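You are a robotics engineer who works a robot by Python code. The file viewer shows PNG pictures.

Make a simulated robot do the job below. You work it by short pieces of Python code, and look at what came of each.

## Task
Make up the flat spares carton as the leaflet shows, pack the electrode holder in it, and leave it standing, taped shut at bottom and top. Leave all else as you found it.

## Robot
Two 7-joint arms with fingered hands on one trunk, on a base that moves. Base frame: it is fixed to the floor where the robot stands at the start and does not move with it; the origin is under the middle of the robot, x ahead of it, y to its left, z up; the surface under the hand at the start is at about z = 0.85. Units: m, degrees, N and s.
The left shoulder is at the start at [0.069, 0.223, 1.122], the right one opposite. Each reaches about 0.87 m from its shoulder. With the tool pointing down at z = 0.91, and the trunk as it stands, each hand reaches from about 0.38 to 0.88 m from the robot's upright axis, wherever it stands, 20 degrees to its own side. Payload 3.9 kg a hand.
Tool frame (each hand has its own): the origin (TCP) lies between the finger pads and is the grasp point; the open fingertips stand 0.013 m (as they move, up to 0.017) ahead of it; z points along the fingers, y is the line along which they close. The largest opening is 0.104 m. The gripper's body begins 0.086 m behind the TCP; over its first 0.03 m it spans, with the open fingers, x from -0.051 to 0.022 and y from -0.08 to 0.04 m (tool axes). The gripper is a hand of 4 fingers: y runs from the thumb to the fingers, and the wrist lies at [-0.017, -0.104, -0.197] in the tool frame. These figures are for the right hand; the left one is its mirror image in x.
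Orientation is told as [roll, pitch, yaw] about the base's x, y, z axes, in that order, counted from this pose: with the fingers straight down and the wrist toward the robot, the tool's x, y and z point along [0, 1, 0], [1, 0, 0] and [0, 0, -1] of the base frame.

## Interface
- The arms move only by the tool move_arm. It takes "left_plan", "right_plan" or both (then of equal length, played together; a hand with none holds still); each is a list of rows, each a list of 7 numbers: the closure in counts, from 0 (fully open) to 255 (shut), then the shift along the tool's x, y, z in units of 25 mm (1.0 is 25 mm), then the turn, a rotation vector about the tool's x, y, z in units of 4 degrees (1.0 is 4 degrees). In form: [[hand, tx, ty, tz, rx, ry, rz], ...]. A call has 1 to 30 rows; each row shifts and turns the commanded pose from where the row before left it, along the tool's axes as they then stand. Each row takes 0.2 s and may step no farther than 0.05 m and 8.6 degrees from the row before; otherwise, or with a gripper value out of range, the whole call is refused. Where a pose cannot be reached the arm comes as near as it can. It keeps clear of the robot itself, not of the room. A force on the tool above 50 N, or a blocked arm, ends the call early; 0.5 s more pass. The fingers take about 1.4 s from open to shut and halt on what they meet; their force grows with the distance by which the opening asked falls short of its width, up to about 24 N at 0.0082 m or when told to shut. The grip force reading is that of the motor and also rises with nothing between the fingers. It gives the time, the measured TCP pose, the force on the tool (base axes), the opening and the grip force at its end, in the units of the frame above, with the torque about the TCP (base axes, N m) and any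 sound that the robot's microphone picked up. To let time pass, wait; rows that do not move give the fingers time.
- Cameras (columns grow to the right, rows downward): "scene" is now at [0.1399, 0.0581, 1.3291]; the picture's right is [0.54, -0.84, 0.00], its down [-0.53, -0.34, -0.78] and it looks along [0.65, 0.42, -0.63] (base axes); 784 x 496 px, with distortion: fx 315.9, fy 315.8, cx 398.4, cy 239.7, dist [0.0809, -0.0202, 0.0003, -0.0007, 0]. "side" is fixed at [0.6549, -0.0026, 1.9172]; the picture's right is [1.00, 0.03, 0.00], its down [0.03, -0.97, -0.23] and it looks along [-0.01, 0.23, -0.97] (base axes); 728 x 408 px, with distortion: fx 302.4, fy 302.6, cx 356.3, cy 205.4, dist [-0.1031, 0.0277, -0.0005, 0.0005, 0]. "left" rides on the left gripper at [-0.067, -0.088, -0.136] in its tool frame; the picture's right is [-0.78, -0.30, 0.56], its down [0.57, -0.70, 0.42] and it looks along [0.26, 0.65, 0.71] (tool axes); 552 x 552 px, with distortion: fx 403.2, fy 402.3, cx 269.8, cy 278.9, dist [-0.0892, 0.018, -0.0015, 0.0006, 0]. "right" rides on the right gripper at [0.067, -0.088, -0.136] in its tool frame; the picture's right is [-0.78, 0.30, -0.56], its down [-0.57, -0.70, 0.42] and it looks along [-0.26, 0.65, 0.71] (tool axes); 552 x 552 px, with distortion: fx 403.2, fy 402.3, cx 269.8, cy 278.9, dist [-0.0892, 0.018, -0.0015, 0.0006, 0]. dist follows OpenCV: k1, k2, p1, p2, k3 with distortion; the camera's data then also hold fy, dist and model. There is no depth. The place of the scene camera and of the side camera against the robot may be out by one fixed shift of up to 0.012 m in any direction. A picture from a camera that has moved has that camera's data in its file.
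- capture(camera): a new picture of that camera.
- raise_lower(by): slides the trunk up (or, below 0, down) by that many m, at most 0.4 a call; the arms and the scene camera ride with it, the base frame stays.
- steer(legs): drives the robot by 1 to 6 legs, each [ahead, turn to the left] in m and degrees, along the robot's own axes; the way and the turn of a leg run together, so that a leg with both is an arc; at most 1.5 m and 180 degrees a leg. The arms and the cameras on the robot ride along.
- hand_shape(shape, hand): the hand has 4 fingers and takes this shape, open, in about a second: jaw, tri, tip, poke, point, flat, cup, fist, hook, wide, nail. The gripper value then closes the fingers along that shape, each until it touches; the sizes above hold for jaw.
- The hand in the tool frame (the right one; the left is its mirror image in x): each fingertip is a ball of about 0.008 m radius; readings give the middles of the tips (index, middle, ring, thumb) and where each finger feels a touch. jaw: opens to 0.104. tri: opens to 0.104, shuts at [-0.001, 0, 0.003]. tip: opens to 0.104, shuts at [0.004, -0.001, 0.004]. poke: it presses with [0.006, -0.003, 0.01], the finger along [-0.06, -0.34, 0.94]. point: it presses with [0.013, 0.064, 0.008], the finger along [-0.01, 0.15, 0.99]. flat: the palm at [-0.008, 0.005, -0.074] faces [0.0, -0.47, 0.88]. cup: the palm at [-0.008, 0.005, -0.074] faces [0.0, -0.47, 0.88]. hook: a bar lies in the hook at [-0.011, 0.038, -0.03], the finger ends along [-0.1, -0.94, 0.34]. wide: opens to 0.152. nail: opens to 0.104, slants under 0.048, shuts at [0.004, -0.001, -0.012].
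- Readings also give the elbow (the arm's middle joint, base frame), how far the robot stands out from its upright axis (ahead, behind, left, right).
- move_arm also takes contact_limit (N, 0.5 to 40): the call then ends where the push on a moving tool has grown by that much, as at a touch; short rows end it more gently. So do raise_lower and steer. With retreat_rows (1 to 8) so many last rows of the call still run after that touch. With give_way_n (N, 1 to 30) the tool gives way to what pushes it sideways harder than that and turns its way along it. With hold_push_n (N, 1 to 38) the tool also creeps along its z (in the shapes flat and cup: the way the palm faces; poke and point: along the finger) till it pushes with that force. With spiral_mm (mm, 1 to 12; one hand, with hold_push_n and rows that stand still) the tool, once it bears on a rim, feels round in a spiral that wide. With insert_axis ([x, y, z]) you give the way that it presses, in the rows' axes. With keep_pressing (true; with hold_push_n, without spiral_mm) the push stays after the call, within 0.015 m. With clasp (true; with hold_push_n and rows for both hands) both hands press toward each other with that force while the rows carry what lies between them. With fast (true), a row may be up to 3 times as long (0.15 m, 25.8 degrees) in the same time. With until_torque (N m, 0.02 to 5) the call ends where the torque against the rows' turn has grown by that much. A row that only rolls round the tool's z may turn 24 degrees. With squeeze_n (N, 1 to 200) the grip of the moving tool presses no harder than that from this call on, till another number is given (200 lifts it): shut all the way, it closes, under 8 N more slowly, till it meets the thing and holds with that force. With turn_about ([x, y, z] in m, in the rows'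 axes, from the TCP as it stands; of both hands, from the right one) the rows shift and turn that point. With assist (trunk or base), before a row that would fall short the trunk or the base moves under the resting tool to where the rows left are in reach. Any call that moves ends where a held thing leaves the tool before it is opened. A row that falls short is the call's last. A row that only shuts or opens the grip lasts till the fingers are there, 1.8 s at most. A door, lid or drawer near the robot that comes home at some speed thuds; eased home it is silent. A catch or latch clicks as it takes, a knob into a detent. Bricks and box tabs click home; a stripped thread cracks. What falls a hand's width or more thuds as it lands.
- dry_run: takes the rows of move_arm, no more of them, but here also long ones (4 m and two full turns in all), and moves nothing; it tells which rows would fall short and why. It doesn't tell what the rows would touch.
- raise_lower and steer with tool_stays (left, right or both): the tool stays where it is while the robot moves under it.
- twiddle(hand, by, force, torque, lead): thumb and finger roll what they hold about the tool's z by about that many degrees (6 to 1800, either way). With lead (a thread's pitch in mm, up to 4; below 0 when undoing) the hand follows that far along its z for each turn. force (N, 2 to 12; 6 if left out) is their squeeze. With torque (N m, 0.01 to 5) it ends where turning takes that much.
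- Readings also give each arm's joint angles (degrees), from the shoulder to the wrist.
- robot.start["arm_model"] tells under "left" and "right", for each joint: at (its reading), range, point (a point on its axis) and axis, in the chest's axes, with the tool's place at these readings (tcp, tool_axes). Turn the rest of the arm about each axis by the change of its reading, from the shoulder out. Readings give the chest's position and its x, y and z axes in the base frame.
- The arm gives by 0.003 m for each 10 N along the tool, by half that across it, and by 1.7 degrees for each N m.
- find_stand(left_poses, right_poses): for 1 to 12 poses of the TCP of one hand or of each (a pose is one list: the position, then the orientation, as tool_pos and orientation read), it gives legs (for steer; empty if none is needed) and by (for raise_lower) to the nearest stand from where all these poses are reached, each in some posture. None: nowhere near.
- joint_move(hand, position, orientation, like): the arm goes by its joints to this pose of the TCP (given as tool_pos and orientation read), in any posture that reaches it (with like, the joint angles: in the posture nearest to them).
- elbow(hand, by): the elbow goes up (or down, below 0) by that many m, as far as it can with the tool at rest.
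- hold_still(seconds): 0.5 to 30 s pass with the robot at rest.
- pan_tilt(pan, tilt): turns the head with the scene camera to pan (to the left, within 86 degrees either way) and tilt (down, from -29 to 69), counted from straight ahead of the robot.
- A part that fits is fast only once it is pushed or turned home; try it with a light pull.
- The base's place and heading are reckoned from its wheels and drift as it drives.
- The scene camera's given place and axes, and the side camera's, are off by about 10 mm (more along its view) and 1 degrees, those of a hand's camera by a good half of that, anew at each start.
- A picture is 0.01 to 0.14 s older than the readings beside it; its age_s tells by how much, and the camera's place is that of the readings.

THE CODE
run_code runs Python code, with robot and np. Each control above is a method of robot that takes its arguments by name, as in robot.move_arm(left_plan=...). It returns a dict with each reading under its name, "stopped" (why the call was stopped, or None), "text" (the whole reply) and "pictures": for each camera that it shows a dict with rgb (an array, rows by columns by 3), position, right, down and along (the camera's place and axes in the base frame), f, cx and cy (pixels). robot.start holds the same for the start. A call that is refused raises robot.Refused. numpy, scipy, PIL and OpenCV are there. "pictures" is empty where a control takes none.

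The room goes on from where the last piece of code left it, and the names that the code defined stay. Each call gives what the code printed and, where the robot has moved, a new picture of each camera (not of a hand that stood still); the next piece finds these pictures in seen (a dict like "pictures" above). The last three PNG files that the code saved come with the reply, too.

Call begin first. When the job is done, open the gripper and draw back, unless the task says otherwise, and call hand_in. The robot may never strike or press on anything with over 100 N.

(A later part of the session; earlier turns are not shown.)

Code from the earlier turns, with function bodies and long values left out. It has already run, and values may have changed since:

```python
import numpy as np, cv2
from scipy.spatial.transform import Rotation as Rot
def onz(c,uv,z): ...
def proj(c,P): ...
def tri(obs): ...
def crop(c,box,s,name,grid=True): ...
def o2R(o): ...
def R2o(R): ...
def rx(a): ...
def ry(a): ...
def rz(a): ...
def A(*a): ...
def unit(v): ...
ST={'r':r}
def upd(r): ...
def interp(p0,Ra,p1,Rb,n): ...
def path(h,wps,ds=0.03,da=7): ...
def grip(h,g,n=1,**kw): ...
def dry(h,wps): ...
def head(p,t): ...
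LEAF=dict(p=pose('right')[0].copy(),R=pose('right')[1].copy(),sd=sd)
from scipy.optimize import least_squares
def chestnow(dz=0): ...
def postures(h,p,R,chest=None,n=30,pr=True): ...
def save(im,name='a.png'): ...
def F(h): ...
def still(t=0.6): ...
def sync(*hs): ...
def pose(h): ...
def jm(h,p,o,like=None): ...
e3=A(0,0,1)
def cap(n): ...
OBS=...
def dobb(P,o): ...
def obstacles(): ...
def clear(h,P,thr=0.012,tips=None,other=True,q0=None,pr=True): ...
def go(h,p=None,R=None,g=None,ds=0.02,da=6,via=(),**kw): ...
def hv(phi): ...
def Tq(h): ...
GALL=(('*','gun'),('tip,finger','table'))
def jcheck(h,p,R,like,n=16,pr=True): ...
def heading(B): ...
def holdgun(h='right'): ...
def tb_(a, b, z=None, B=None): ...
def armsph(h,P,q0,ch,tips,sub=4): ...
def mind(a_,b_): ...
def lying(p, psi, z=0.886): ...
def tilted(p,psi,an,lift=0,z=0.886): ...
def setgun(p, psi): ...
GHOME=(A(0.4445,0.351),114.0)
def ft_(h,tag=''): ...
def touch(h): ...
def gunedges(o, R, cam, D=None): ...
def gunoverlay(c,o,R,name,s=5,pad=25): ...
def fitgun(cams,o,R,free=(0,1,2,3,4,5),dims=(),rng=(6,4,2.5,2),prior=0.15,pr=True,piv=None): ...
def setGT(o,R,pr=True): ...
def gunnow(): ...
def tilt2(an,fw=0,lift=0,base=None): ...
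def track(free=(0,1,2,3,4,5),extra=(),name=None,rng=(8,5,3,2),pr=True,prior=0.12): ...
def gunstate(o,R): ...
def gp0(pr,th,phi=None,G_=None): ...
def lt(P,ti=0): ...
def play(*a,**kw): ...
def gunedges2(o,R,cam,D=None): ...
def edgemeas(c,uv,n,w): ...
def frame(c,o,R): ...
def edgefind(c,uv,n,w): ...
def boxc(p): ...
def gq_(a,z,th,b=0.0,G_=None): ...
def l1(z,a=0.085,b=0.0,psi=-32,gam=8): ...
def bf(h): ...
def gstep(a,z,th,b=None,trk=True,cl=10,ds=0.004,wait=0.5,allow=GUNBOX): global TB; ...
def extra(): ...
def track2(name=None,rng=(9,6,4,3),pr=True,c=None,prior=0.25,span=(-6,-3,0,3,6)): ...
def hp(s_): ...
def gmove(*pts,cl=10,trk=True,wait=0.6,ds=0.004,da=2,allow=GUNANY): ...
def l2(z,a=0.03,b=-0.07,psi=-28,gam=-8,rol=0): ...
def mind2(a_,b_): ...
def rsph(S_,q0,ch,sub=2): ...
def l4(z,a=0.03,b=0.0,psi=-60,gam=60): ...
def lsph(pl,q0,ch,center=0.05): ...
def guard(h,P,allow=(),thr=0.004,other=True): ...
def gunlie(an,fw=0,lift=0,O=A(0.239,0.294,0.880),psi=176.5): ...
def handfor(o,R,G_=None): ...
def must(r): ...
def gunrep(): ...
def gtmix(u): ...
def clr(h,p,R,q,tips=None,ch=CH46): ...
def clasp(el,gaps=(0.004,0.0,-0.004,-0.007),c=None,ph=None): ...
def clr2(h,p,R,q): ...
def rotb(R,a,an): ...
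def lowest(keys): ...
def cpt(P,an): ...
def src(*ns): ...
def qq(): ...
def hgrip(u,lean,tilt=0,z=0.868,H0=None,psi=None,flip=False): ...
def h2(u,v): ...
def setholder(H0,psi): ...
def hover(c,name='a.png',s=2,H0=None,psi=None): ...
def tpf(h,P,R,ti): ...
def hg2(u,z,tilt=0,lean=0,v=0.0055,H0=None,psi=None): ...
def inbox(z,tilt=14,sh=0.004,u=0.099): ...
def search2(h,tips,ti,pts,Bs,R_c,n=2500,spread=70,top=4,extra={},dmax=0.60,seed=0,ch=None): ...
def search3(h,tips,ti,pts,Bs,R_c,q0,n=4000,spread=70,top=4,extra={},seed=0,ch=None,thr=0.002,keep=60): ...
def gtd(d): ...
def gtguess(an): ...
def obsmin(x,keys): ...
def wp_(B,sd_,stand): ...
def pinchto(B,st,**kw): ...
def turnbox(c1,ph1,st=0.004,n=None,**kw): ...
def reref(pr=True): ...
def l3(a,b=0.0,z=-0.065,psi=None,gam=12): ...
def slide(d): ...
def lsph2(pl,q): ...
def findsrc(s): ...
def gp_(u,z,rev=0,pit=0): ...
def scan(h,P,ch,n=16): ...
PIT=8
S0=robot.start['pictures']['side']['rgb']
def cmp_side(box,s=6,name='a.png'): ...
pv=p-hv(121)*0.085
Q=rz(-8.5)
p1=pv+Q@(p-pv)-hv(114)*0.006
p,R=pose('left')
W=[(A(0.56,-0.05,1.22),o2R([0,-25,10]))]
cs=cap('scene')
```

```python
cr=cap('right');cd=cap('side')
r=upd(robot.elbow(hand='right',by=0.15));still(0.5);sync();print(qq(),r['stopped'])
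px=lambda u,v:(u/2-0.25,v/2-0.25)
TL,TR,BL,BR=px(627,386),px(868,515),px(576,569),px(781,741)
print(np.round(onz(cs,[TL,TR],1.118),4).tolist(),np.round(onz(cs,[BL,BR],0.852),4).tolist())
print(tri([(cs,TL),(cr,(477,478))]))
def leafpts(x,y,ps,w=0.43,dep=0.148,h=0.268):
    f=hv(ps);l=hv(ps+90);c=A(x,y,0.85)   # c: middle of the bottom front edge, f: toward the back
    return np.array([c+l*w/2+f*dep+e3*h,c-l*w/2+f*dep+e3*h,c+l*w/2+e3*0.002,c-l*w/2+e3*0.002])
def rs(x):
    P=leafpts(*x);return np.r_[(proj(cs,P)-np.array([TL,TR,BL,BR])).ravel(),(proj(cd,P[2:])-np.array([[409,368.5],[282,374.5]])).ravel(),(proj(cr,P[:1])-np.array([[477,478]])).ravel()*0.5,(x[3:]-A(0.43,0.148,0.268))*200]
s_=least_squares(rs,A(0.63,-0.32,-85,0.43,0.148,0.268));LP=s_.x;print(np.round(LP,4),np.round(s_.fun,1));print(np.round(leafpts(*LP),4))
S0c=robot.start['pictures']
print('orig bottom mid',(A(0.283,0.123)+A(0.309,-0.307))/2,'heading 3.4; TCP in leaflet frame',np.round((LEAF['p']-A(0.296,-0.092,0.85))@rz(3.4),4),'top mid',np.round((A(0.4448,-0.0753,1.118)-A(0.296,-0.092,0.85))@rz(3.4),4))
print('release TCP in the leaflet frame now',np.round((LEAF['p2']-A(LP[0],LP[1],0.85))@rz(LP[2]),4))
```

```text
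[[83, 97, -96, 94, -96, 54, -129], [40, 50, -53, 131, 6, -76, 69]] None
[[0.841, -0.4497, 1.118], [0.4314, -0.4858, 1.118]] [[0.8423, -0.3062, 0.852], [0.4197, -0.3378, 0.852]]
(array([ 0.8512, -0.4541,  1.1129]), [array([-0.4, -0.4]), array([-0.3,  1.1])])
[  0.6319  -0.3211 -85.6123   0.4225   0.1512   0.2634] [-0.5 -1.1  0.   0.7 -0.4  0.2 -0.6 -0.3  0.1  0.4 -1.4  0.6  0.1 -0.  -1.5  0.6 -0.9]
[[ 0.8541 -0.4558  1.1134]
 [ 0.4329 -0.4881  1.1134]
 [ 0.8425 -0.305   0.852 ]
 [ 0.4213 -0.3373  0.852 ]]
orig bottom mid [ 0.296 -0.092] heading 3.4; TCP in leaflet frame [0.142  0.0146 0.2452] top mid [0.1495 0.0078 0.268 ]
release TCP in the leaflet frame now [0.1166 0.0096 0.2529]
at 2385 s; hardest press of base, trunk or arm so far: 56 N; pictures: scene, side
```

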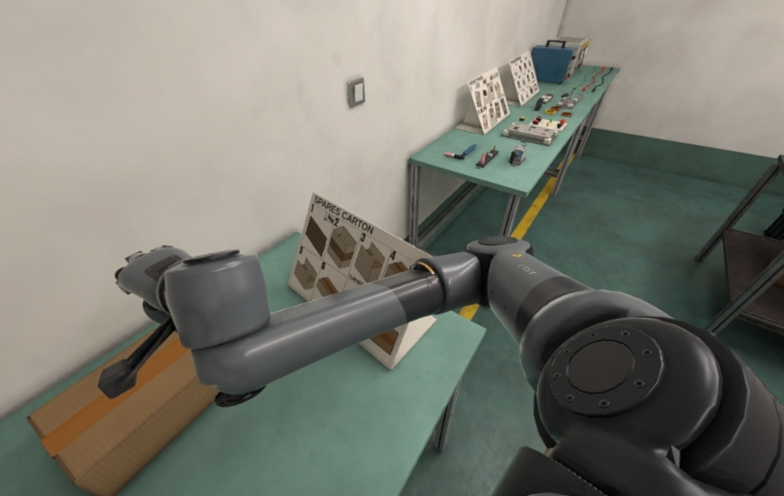

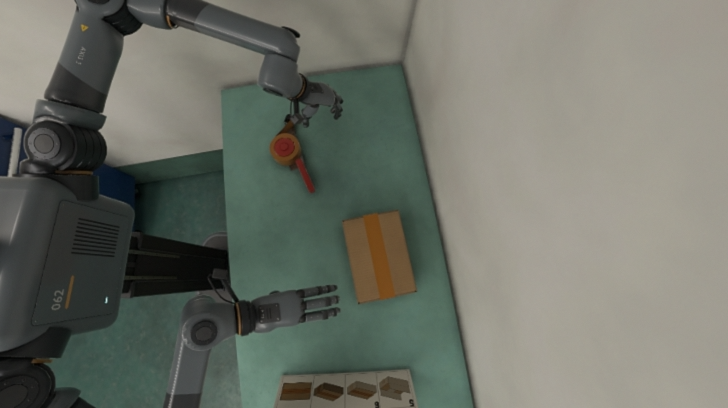

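```python
f_=hv(LP[2]);l_=hv(LP[2]+90);pG=A(LP[0],LP[1],0.85)+f_*0.140+l_*0.010+e3*0.2445;YG=LP[2]+0.4
OBS['leaflet']=(leafpts(*LP).mean(0),np.c_[unit(f_*LP[4]+e3*LP[5]),l_,np.cross(unit(f_*LP[4]+e3*LP[5]),l_)],A(0.152,0.212,0.004))
RG0=o2R([0,25.5,YG]);PITC=33
CARRY=[(pG+e3*0.045,o2R([0,PITC,YG])),(A(0.59,-0.42,1.14),o2R([0,PITC,-60])),(A(0.52,-0.34,1.14),o2R([0,PITC,-25])),(A(0.455,-0.21,1.14),o2R([0,PITC,0])),(LEAF['p']+e3*0.045,o2R([0,PITC,3.8]))]
scan('right',[(pG-RG0[:,2]*0.09,RG0),(pG,RG0)]+CARRY+[(LEAF['p'],LEAF['R'])],chestnow(),n=24)
LS=np.array([[a,b,z] for a,z in ((-0.14,-0.245),(-0.07,-0.12),(0.011,0.02),(-0.04,-0.245),(0.08,-0.245)) for b in np.linspace(-0.225,0.205,9)])
ob={k:v for k,v in obstacles().items() if k not in('leaflet','table')};wo={}
for a_,b_ in zip(CARRY[:-1],CARRY[1:]):
    for p,R in interp(*a_,*b_,6):
        S=p+LS@rz(R2o(R)[2]).T
        for k,o in ob.items():
            d=dobb(S,o).min()
            if d<wo.get(k,0.12): wo[k]=round(float(d),3)
print(wo)
T1=(A(0.60,-0.33,1.27),o2R([0,20,-60]))
postures('right',*T1)
q1,dm=jcheck('right',*T1,[80,70,-85,75,-95,75,-110])
```

```text
[80, 64, -89, 31, -82, 82, -112] m30 tr99 [82, 60, -88, 109, -100, 68, -115]
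    [69, 66, -65, 57, 79, -88, 90] m13 tr99 [73, 61, -84, 130, 67, -75, 84]
    [55, 49, -19, 51, 40, -102, 80] m13 tr99 [70, 61, -81, 130, 66, -76, 83]
{'wall a-': 0.048, 'flap-1 a-': 0.068, 'wall b+': 0.047, 'flap+1 a-': 0.077, 'flap+1 b+': 0.076, 'flap-1 b+': 0.067, 'wall a+': 0.111}
   [  96.   79.  -90.   78.  -89.   87. -103.] m28 elbow [ 0.25 -0.44  1.49]
   [ 87.  81. -79. 101.  87. -91.  98.] m24 elbow [ 0.25 -0.45  1.48]
   [ 91. -17.  82.  78. -82. -94.  19.] m6 elbow [ 0.35 -0.08  1.37]
   [ -62.  147.   54.   67.  -67.   76. -109.] m0 elbow [ 0.24 -0.39  1.53]
   [-55. 147.  53.  89. 109. -73.  91.] m0 elbow [ 0.23 -0.39  1.55]
jcheck right q1 [  93.   79.  -86.   78.  -90.   88. -103.] m27 e0.0000 {}
at 2385 s; hardest press of base, trunk or arm so far: 56 N; pictures: none, as the robot has not moved
```

```python
must(jm('right',*T1,like=q1));still(0.5);print(qq())
grip('right',90)
W=[(pG-RG0[:,2]*0.10+e3*0.02,RG0),(pG-RG0[:,2]*0.06,RG0)]
print(dry('right',W+[(pG,RG0)]).split('\n')[0]);w=clear('right',path('right',W+[(pG,RG0)],0.02,6),thr=0.03)
must(go('right',*W[-1],via=W[:-1],cl=None));still(0.5);print(qq())
cr=cap('right');im=cv2.resize(cr['rgb'],None,fx=2,fy=2,interpolation=cv2.INTER_CUBIC);P=leafpts(*LP)
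for a_,b_ in ((0,1),(0,2),(1,3),(2,3)):
    S=P[a_]+(P[b_]-P[a_])*np.linspace(0,1,60)[:,None];k=((S-cr['position'])@np.array(cr['along']))/np.linalg.norm(S-cr['position'],axis=1)>0.7
    for u in proj(cr,S[k]) if k.any() else []: cv2.circle(im,tuple(((u+.5)*2).astype(int)),2,(0,255,255),-1)
save(im,'a.png')
```

```text
[[83, 97, -96, 94, -96, 54, -130], [92, 79, -84, 78, -91, 89, -103]]
every row is in reach
clear right n 16 margin 26 err 0.000 q [  73.   63.  -87.   38.  -84.   75. -104.] {('tip', 'leaflet'): (0.027, 14), ('thumb', 'leaflet'): (0.023, 15)}
[[83, 97, -96, 94, -96, 54, -130], [76, 64, -84, 34, -86, 80, -109]]
at 2396 s; hardest press of base, trunk or arm so far: 56 N; pictures: scene, right, side, a.png
```

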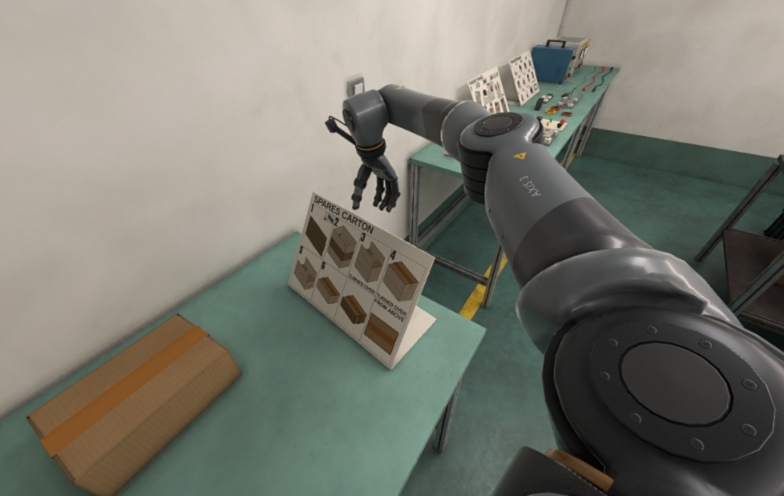

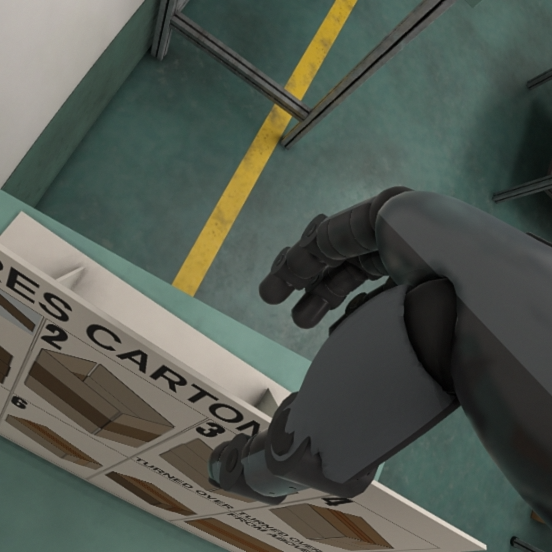

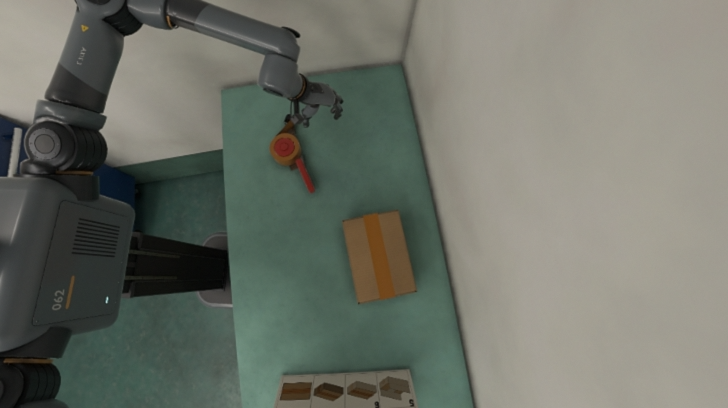

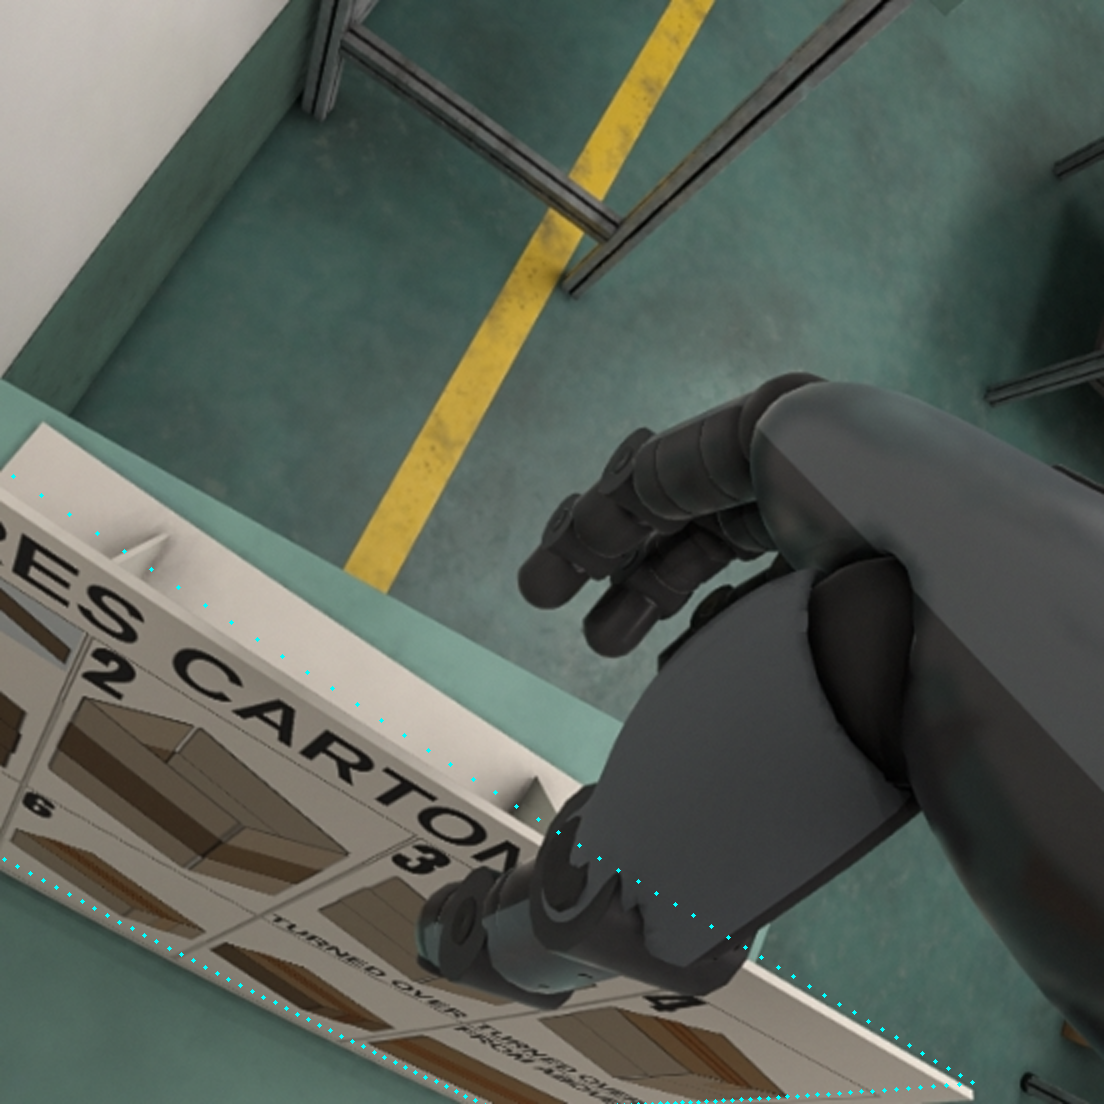

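```python
E=onz(cr,[px(0,493),px(270,663),px(535,832),px(800,992),px(972,1094)],1.114);E_=(E-A(LP[0],LP[1],0.85))@rz(LP[2]);print(np.round(E_,4).tolist())
k_=np.polyfit(E_[:,1],E_[:,0],1);off=np.polyval(k_,0.01)-LP[4];print('off',off,'angle',-np.degrees(k_[0]))
assert abs(off)<0.012
pG=pG+f_*off;del OBS['leaflet']
must(go('right',pG-RG0[:,2]*0.04,RG0,cl=3,ds=0.008))
must(go('right',pG,RG0,cl=2.5,ds=0.005));still(0.5);print(np.round(F('right'),1),touch('right'))
grip('right',190,squeeze_n=12);grip('right',255,squeeze_n=12);still(0.5);ft_('right')
grip('right',255,squeeze_n=22);still(0.6);ft_('right');print(ST['r']['right_fingertips'],touch('right'))
```

```text
[[0.1466, 0.132, 0.264], [0.1483, 0.0623, 0.264], [0.1481, -0.0188, 0.264], [0.1482, -0.1226, 0.264], [0.1478, -0.2125, 0.264]]
off -0.0035336155669546676 angle 0.1291040205752836
[ 0.2 -0.2 -0. ] []
 r Ftool [-0.5  0.5 -0.4] Ttool [ 0.01  0.   -0.09] gap 0.0 gf 12.3  []
 r Ftool [-0.5  0.6 -0.4] Ttool [ 0.02 -0.02 -0.06] gap 0.0 gf 21.5  []
[[0.0069, 0.0052, 0.0035], [-0.0116, 0.0057, 0.0043], [-0.0301, 0.0072, 0.0011], [0.0001, -0.008, 0.0029]] ['right_touch: [[0.0068, 0.0012, 0.0027], [-0.0106, 0.001, 0.0041], [-0.0306, 0.0013, 0.0002], [-0.0003, -0.0013, 0.0037]]']
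at 2405 s; hardest press of base, trunk or arm so far: 56 N; pictures: scene, right, side
```

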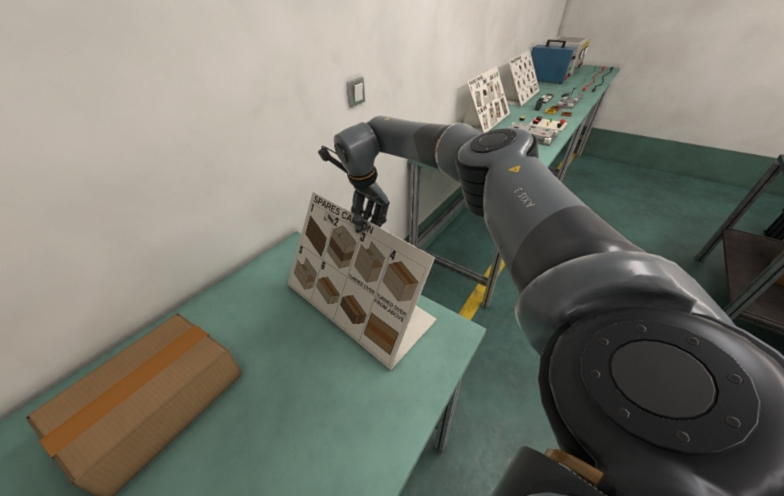

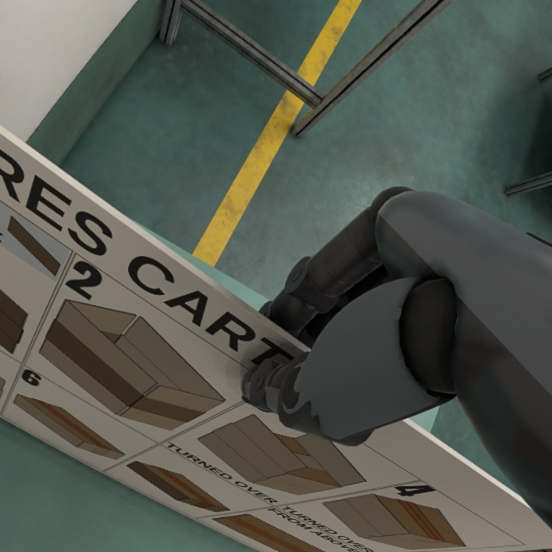

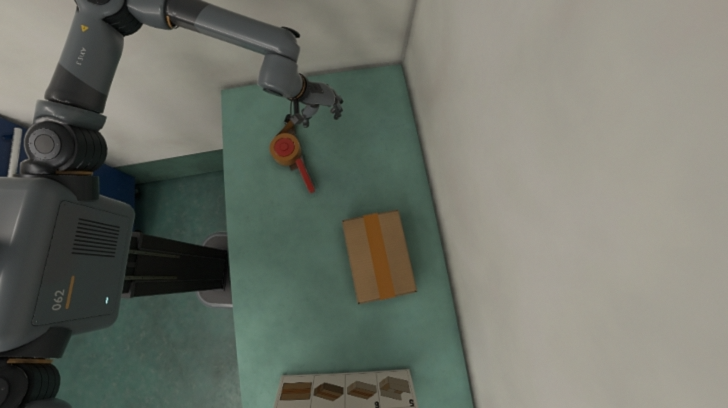

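```python
must(go('right',pG+e3*0.015-f_*0.008,o2R([0,29,YG]),cl=8,ds=0.003,da=1));still(0.6);print(np.round(F('right'),1),np.round(Tq('right'),2),touch('right'))
must(go('right',pG+e3*0.055-f_*0.025,o2R([0,PITC,YG]),cl=8,ds=0.005,da=1));still(1.0);print(np.round(F('right'),1),np.round(Tq('right'),2),touch('right'),extra(),qq())
cs=cap('scene');crop(cs,(250,140,490,400),4,'a.png')
```

```text
[ 0.  -0.4 -2.6] [-0.01 -0.07  0.  ] ['right_touch: [[0.0068, 0.0016, 0.0042], [-0.0113, 0.0015, 0.0052], [-0.0298, -0.0017, 0.0006], [-0.0004, -0.002, 0.002]]']
[-0.2 -0.3 -2.8] [-0.08 -0.04 -0.02] ['right_touch: [[0.0081, 0.0023, 0.0042], [-0.011, 0.0005, 0.0049], [-0.0286, -0.0009, 0.0007], [0.0001, -0.0023, 0.0019]]'] [] [[83, 97, -96, 94, -96, 54, -130], [74, 66, -81, 41, -82, 82, -104]]
at 2411 s; hardest press of base, trunk or arm so far: 56 N; pictures: scene, right, side, a.png
```

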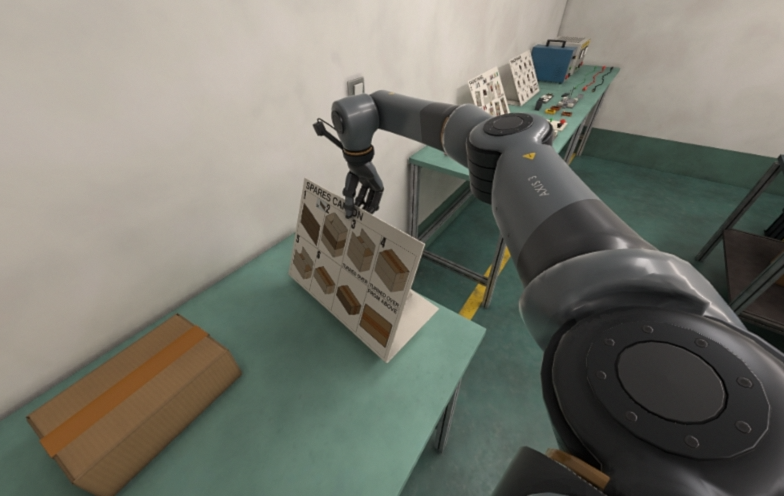

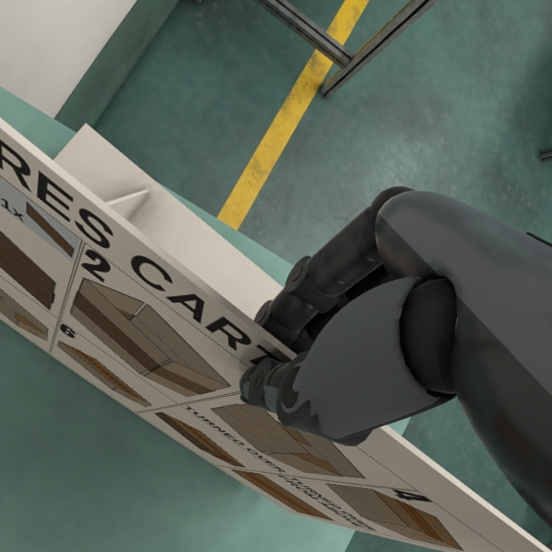

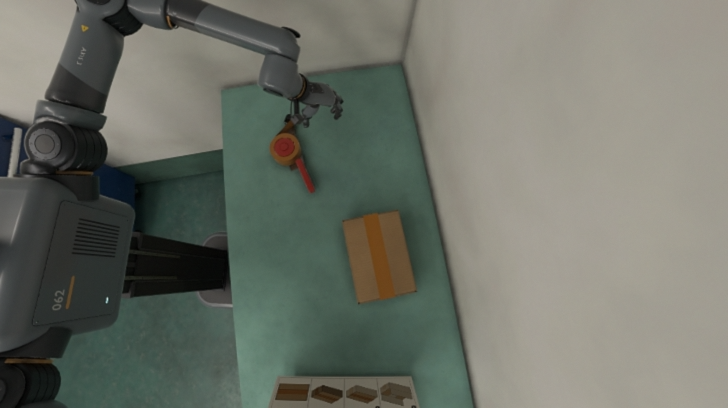

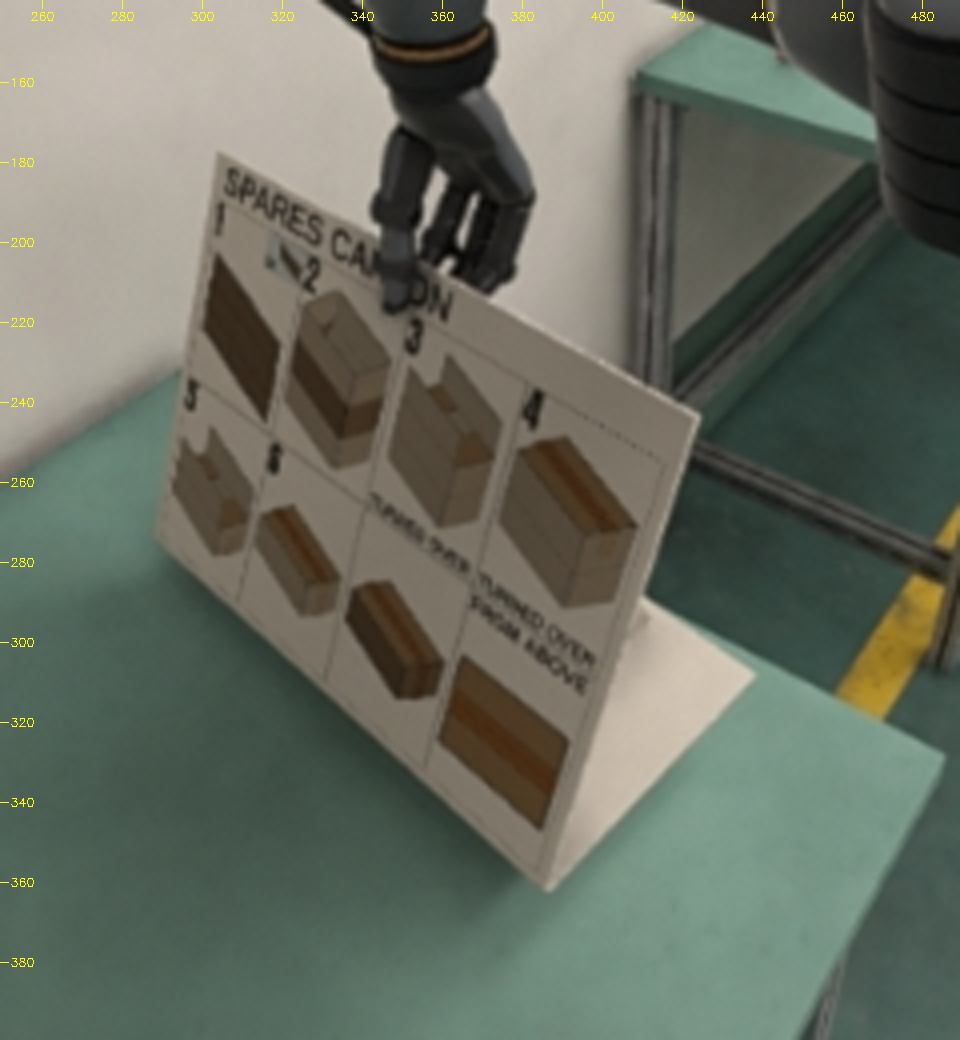

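```python
cd=cap('side')
LM=np.array([[LP[4],LP[3]/2,LP[5]],[LP[4],-LP[3]/2,LP[5]],[0,LP[3]/2,0.002],[0,-LP[3]/2,0.002]])
def fitleaf(obs,x0):
    def rs(x):
        P=x[:3]+LM@o3(x[3:]).T;return np.concatenate([(proj(c,P[i:i+1])[0]-A(*u)) for c,i,u in obs]+[(x-x0)*A(20,20,20,.05,.05,.05)])
    s_=least_squares(rs,x0);print('leaf',np.round(s_.x,4),np.round(s_.fun[:-6],1));return s_.x
o3=lambda a: rz(a[2])@ry(a[1])@rx(a[0])
x=fitleaf([(cs,0,(304.3,178)),(cs,1,(424,243)),(cs,2,(288.2,274)),(cs,3,(386.5,361.5)),(cd,2,(411,377)),(cd,3,(279,377.5))],A(LP[0],LP[1],0.9,0,0,LP[2]))
p,R=pose('right');print('TCP in leaflet',np.round((p-x[:3])@o3(x[3:]),4),'hand',np.round(R2o(R),1))
ZC=1.155
CARRY=[(A(0.59,-0.43,ZC),o2R([0,PITC,-60])),(A(0.52,-0.37,ZC),o2R([0,PITC,-25])),(A(0.45,-0.25,ZC),o2R([0,PITC,2])),(A(0.43,-0.075,ZC),o2R([0,PITC,5]))]
print(dry('right',CARRY).split('\n')[0]);w=clear('right',path('right',CARRY,0.02,6),thr=0.05)
head(-20,50)
must(go('right',*CARRY[1],via=CARRY[:1],cl=None,ds=0.008,da=2));still(0.8);print(np.round(F('right'),1),touch('right'),extra(),qq())
```

```text
leaf [  0.6347  -0.3251   0.8878  -1.8888  -5.7749 -88.2322] [ 0.2 -0.1 -0.2  0.4  0.3  0.1 -0.  -0.6  0.7 -0.6 -0.9 -0. ]
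TCP in leaflet [0.1327 0.0042 0.2499] hand [  0.   33.  -85.2]
every row is in reach
clear right n 27 margin 24 err 0.000 q [  82.   62.  -80.  107.  -89.   79. -123.] {}
[-0.1 -0.1 -2.5] ['right_touch: [[0.0081, 0.0016, 0.0053], [-0.0115, 0.001, 0.0052], [-0.0295, -0.0013, 0.0013], [0.0004, -0.0023, 0.0018]]'] [] [[84, 97, -97, 94, -96, 54, -130], [71, 88, -80, 84, -81, 75, -144]]
at 2420 s; hardest press of base, trunk or arm so far: 56 N; pictures: scene, right, side
```

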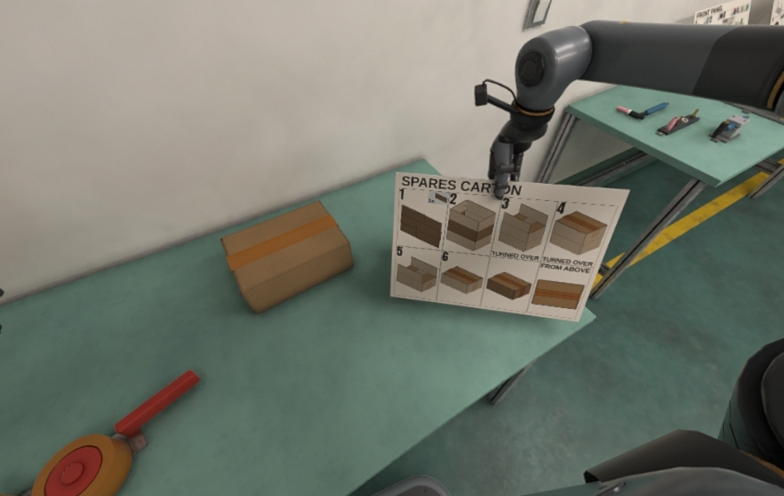

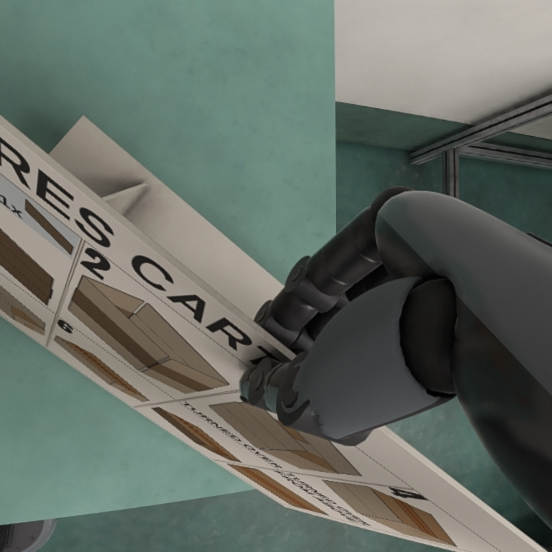

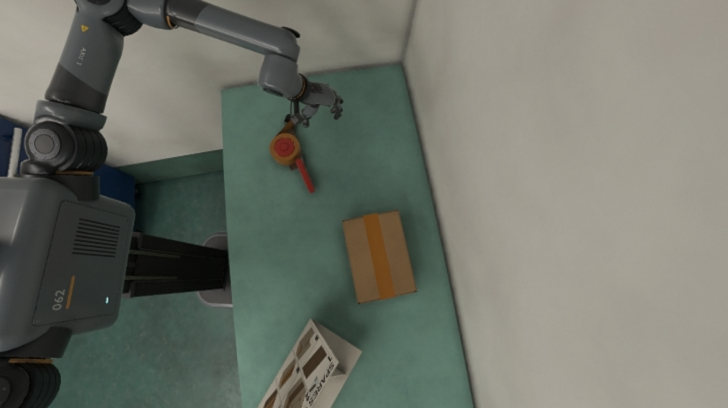

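```python
E0=onz(cd,[(275,220),(274,388)],1.1134);F0=onz(cd,[(305.5,233),(307,359)],0.854);print(np.round(E0,4).tolist(),np.round(F0,4).tolist())
for e in (E0,F0): d_=e[0]-e[1];print(np.round(e.mean(0),4),np.degrees(np.arctan2(d_[1],d_[0]))-90,np.linalg.norm(d_))
head(0,50)
must(go('right',*CARRY[3],via=CARRY[2:3],cl=None,ds=0.008,da=2));still(1.0);print(np.round(F('right'),1),touch('right'),extra(),qq())
cd=cmp_side((225,200,335,405),5);cs=cap('scene');save(cv2.resize(cs['rgb'],None,fx=2,fy=2,interpolation=cv2.INTER_CUBIC),'b.png')
```

```text
[[0.4385, 0.1347, 1.1134], [0.4655, -0.286, 1.1134]] [[0.4788, 0.1365, 0.854], [0.5063, -0.2817, 0.854]]
[ 0.452  -0.0756  1.1134] 3.6648865862763103 0.42156281783593696
[ 0.4926 -0.0726  0.854 ] 3.7653212639357037 0.41910759895769806
[-0.   0.1 -2.9] ['right_touch: [[0.0078, 0.002, 0.0052], [-0.0111, 0.001, 0.006], [-0.0288, -0.0017, 0.0007], [0.0001, -0.0024, 0.0023]]'] [] [[84, 97, -97, 94, -96, 54, -129], [81, 62, -79, 107, -90, 79, -123]]
at 2431 s; hardest press of base, trunk or arm so far: 56 N; pictures: scene, right, side, a.png, b.png
```

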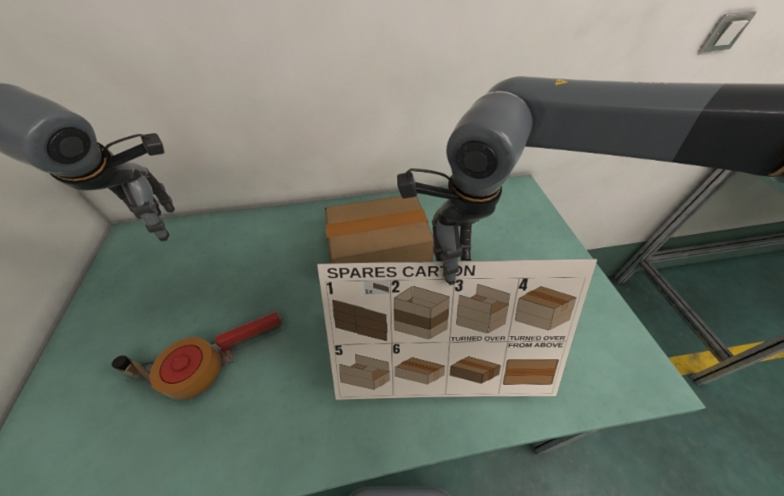

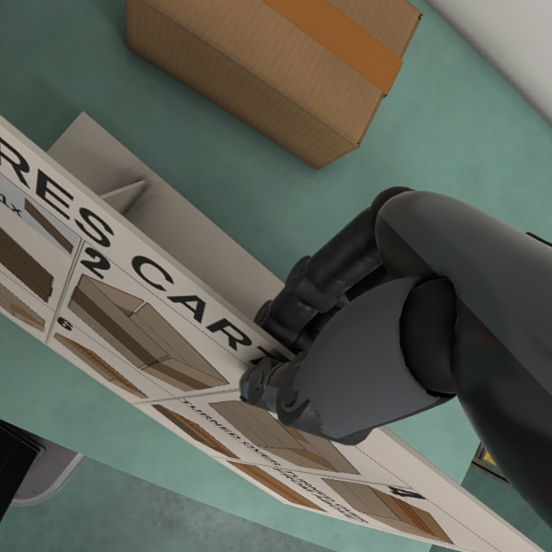

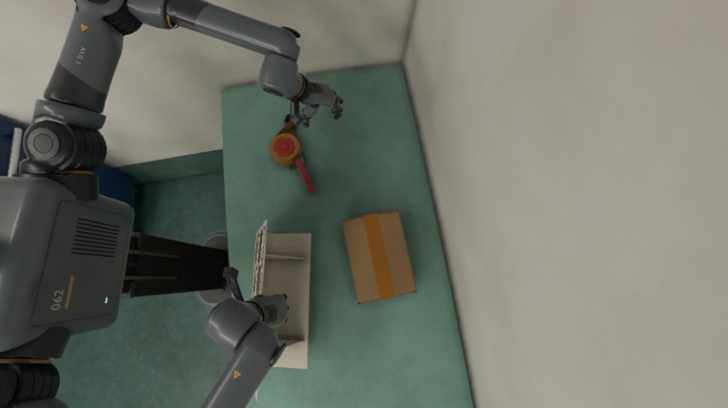

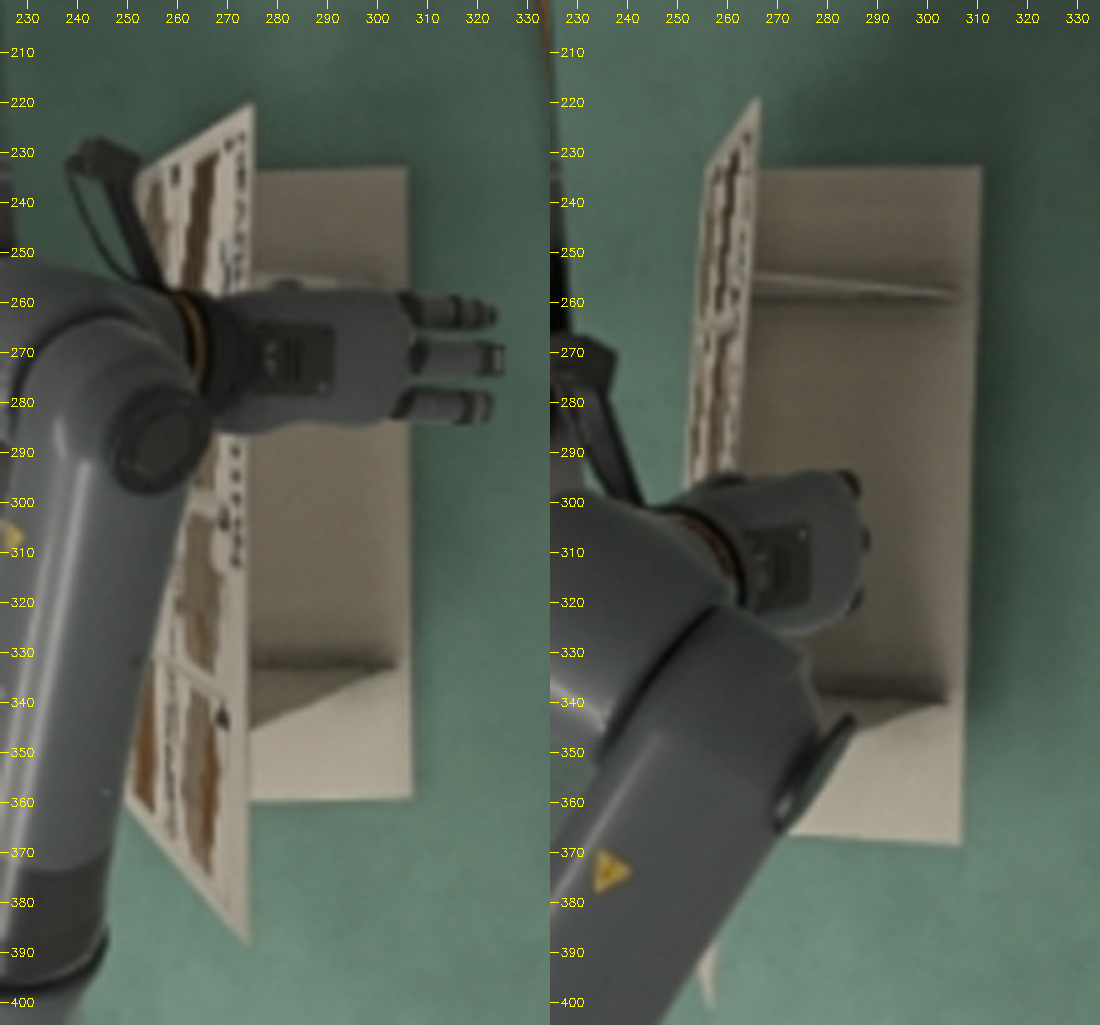

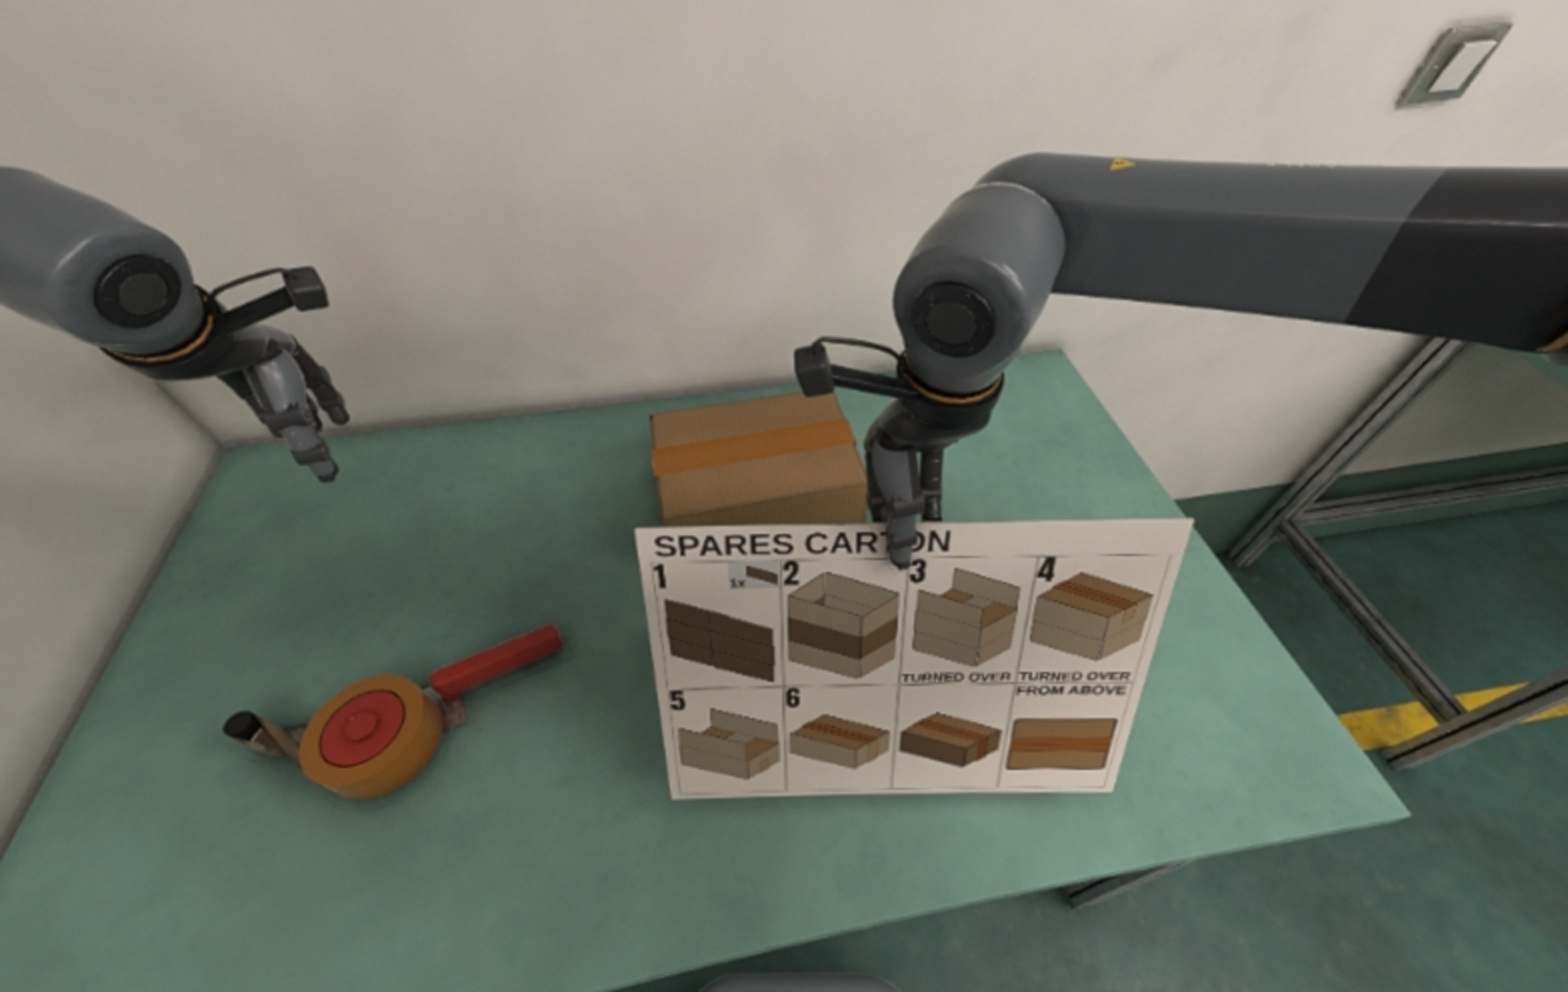

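```python
x=fitleaf([(cs,0,px(636,528)),(cs,1,px(1193,519)),(cs,2,px(672,799)),(cs,3,px(1112,792)),(cd,0,(266,218.5)),(cd,1,(256.5,401))],A(0.31,-0.08,0.89,-2,-6,2))
TG=A(0.301,-0.085,0.85);p,R=pose('right');Rl=o3(x[3:])
Q=rz(3.7-x[5]);rel_=Q@(p-x[:3]);R1=Q@R
print(np.round(rel_,4),np.round(R2o(R1),1))
must(go('right',TG+rel_+e3*0.015,R1,cl=3,ds=0.005,da=1.5));still(0.6);print(np.round(F('right'),1))
for dz in (0.008,0.004,0.001,-0.002,-0.005):
    must(go('right',TG+rel_+e3*dz,R1,cl=4,ds=0.003));still(0.6);f=F('right');print(dz,np.round(f,1),np.round(Tq('right'),2))
    if f[2]>-1.5: break
cs=cap('scene');cd=cap('side');save(cv2.resize(cs['rgb'],None,fx=2,fy=2,interpolation=cv2.INTER_CUBIC),'b.png')
```

```text
leaf [ 0.3192 -0.0881  0.8957 -0.1294 -6.8748  1.2146] [-0.5  0.2 -0.2  0.  -0.1 -0.  -0.1  0.   0.3  0.4 -0.   0.9]
[0.1102 0.0178 0.2593] [ 0.  33.   7.5]
[-0.2 -0.2 -2.5]
0.008 [-0.1 -0.2 -2.6] [ 0.   -0.07  0.01]
0.004 [-0.2 -0.2 -2.7] [ 0.   -0.07  0.01]
0.001 [ 0.1 -0.2 -2.6] [ 0.04 -0.11 -0.02]
STOP: stopped in row 1 (right hand): the force on the tool changed by as much as was asked; the commanded pose now lies on the row's line, as far along as the tool got []
Traceback (most recent call last):
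  File "code334", line 7, in <module>
    must(go('right',TG+rel_+e3*dz,R1,cl=4,ds=0.003));still(0.6);f=F('right');print(dz,np.round(f,1),np.round(Tq('right'),2))
    ~~~~^^^^^^^^^^^^^^^^^^^^^^^^^^^^^^^^^^^^^^^^^^^^
  File "code179", line 3, in must
    if r['stopped']: raise Unsafe('stopped: '+r['stopped'])
                     ^^^^^^^^^^^^^^^^^^^^^^^^^^^^^^^^^^^^^^
Unsafe: stopped: stopped in row 1 (right hand): the force on the tool changed by as much as was asked; the commanded pose now lies on the row's line, as far along as the tool got
at 2440 s; hardest press of base, trunk or arm so far: 56 N; pictures: scene, right, side
```

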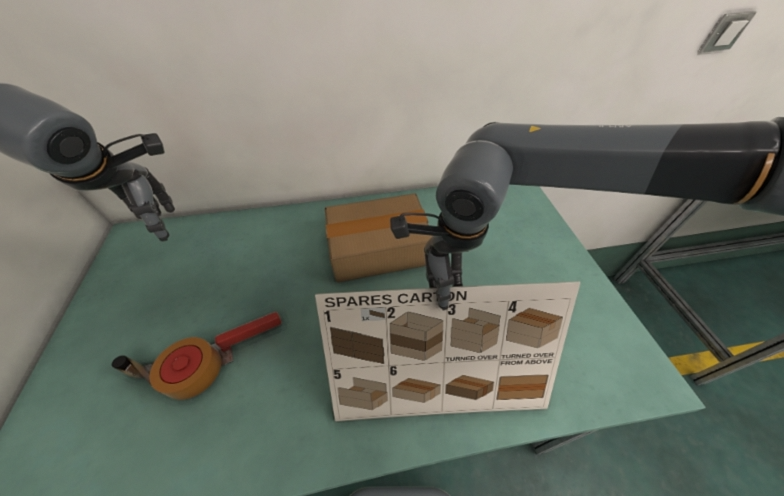

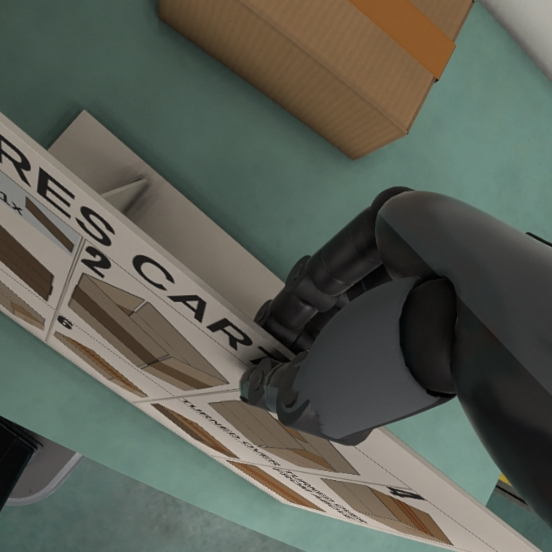

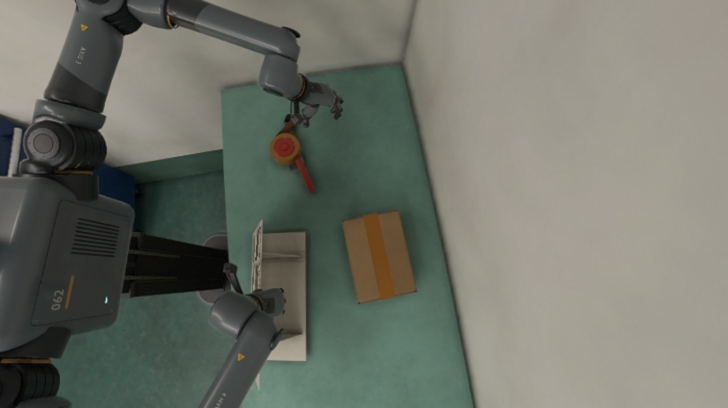

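```python
sync();still(0.6);print(np.round(F('right'),1));p0,R0=pose('right');print(np.round(p0-TG,4))
ax=hv(93.7)
for an in (2,4,5.5,6.5,7.2):
    Qr=Rot.from_rotvec(ax*np.radians(an)).as_matrix();u=an/7.2
    r=go('right',TG+Qr@(p0-TG),o2R([0,33-8*u,7.5-2.5*u]),cl=6,ds=0.003,da=1);sync() if r['stopped'] else None;still(0.6);f=F('right');print(an,np.round(pose('right')[0],4),np.round(f,1),np.round(Tq('right'),2),r['stopped'] or '')
    if r['stopped']: break
cs=cap('scene');cd=cmp_side((225,200,335,405),5);save(cv2.resize(cs['rgb'],None,fx=2,fy=2,interpolation=cv2.INTER_CUBIC),'b.png')
```

```text
[ 0.6 -0.1 -1.8]
[0.1104 0.0177 0.2582]
!! right err 0.0034 33.8
2 [ 0.4203 -0.0667  1.1041] [-0.2 -0.  -2.6] [ 0.05 -0.26  0.  ] 
!! right err 0.0022 33.7
4 [ 0.4291 -0.0662  1.0998] [-0.3  0.2 -2.7] [ 0.02 -0.25 -0.03] 
!! right err 0.0035 33.9
5.5 [ 0.4355 -0.0657  1.0963] [ 0.1 -0.2  2.6] [-0.02 -0.13 -0.02] 
!! right err 0.0042 33.8
6.5 [ 0.4398 -0.0655  1.0939] [-0.2  1.3  5.8] [-0.02 -0.06 -0.06] 
!! right err 0.0053 34.1
7.2 [ 0.4428 -0.0653  1.0922] [0.3 1.  9.2] [-0.04 -0.04 -0.04]
at 2454 s; hardest press of base, trunk or arm so far: 56 N; pictures: scene, right, side, a.png, b.png
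```

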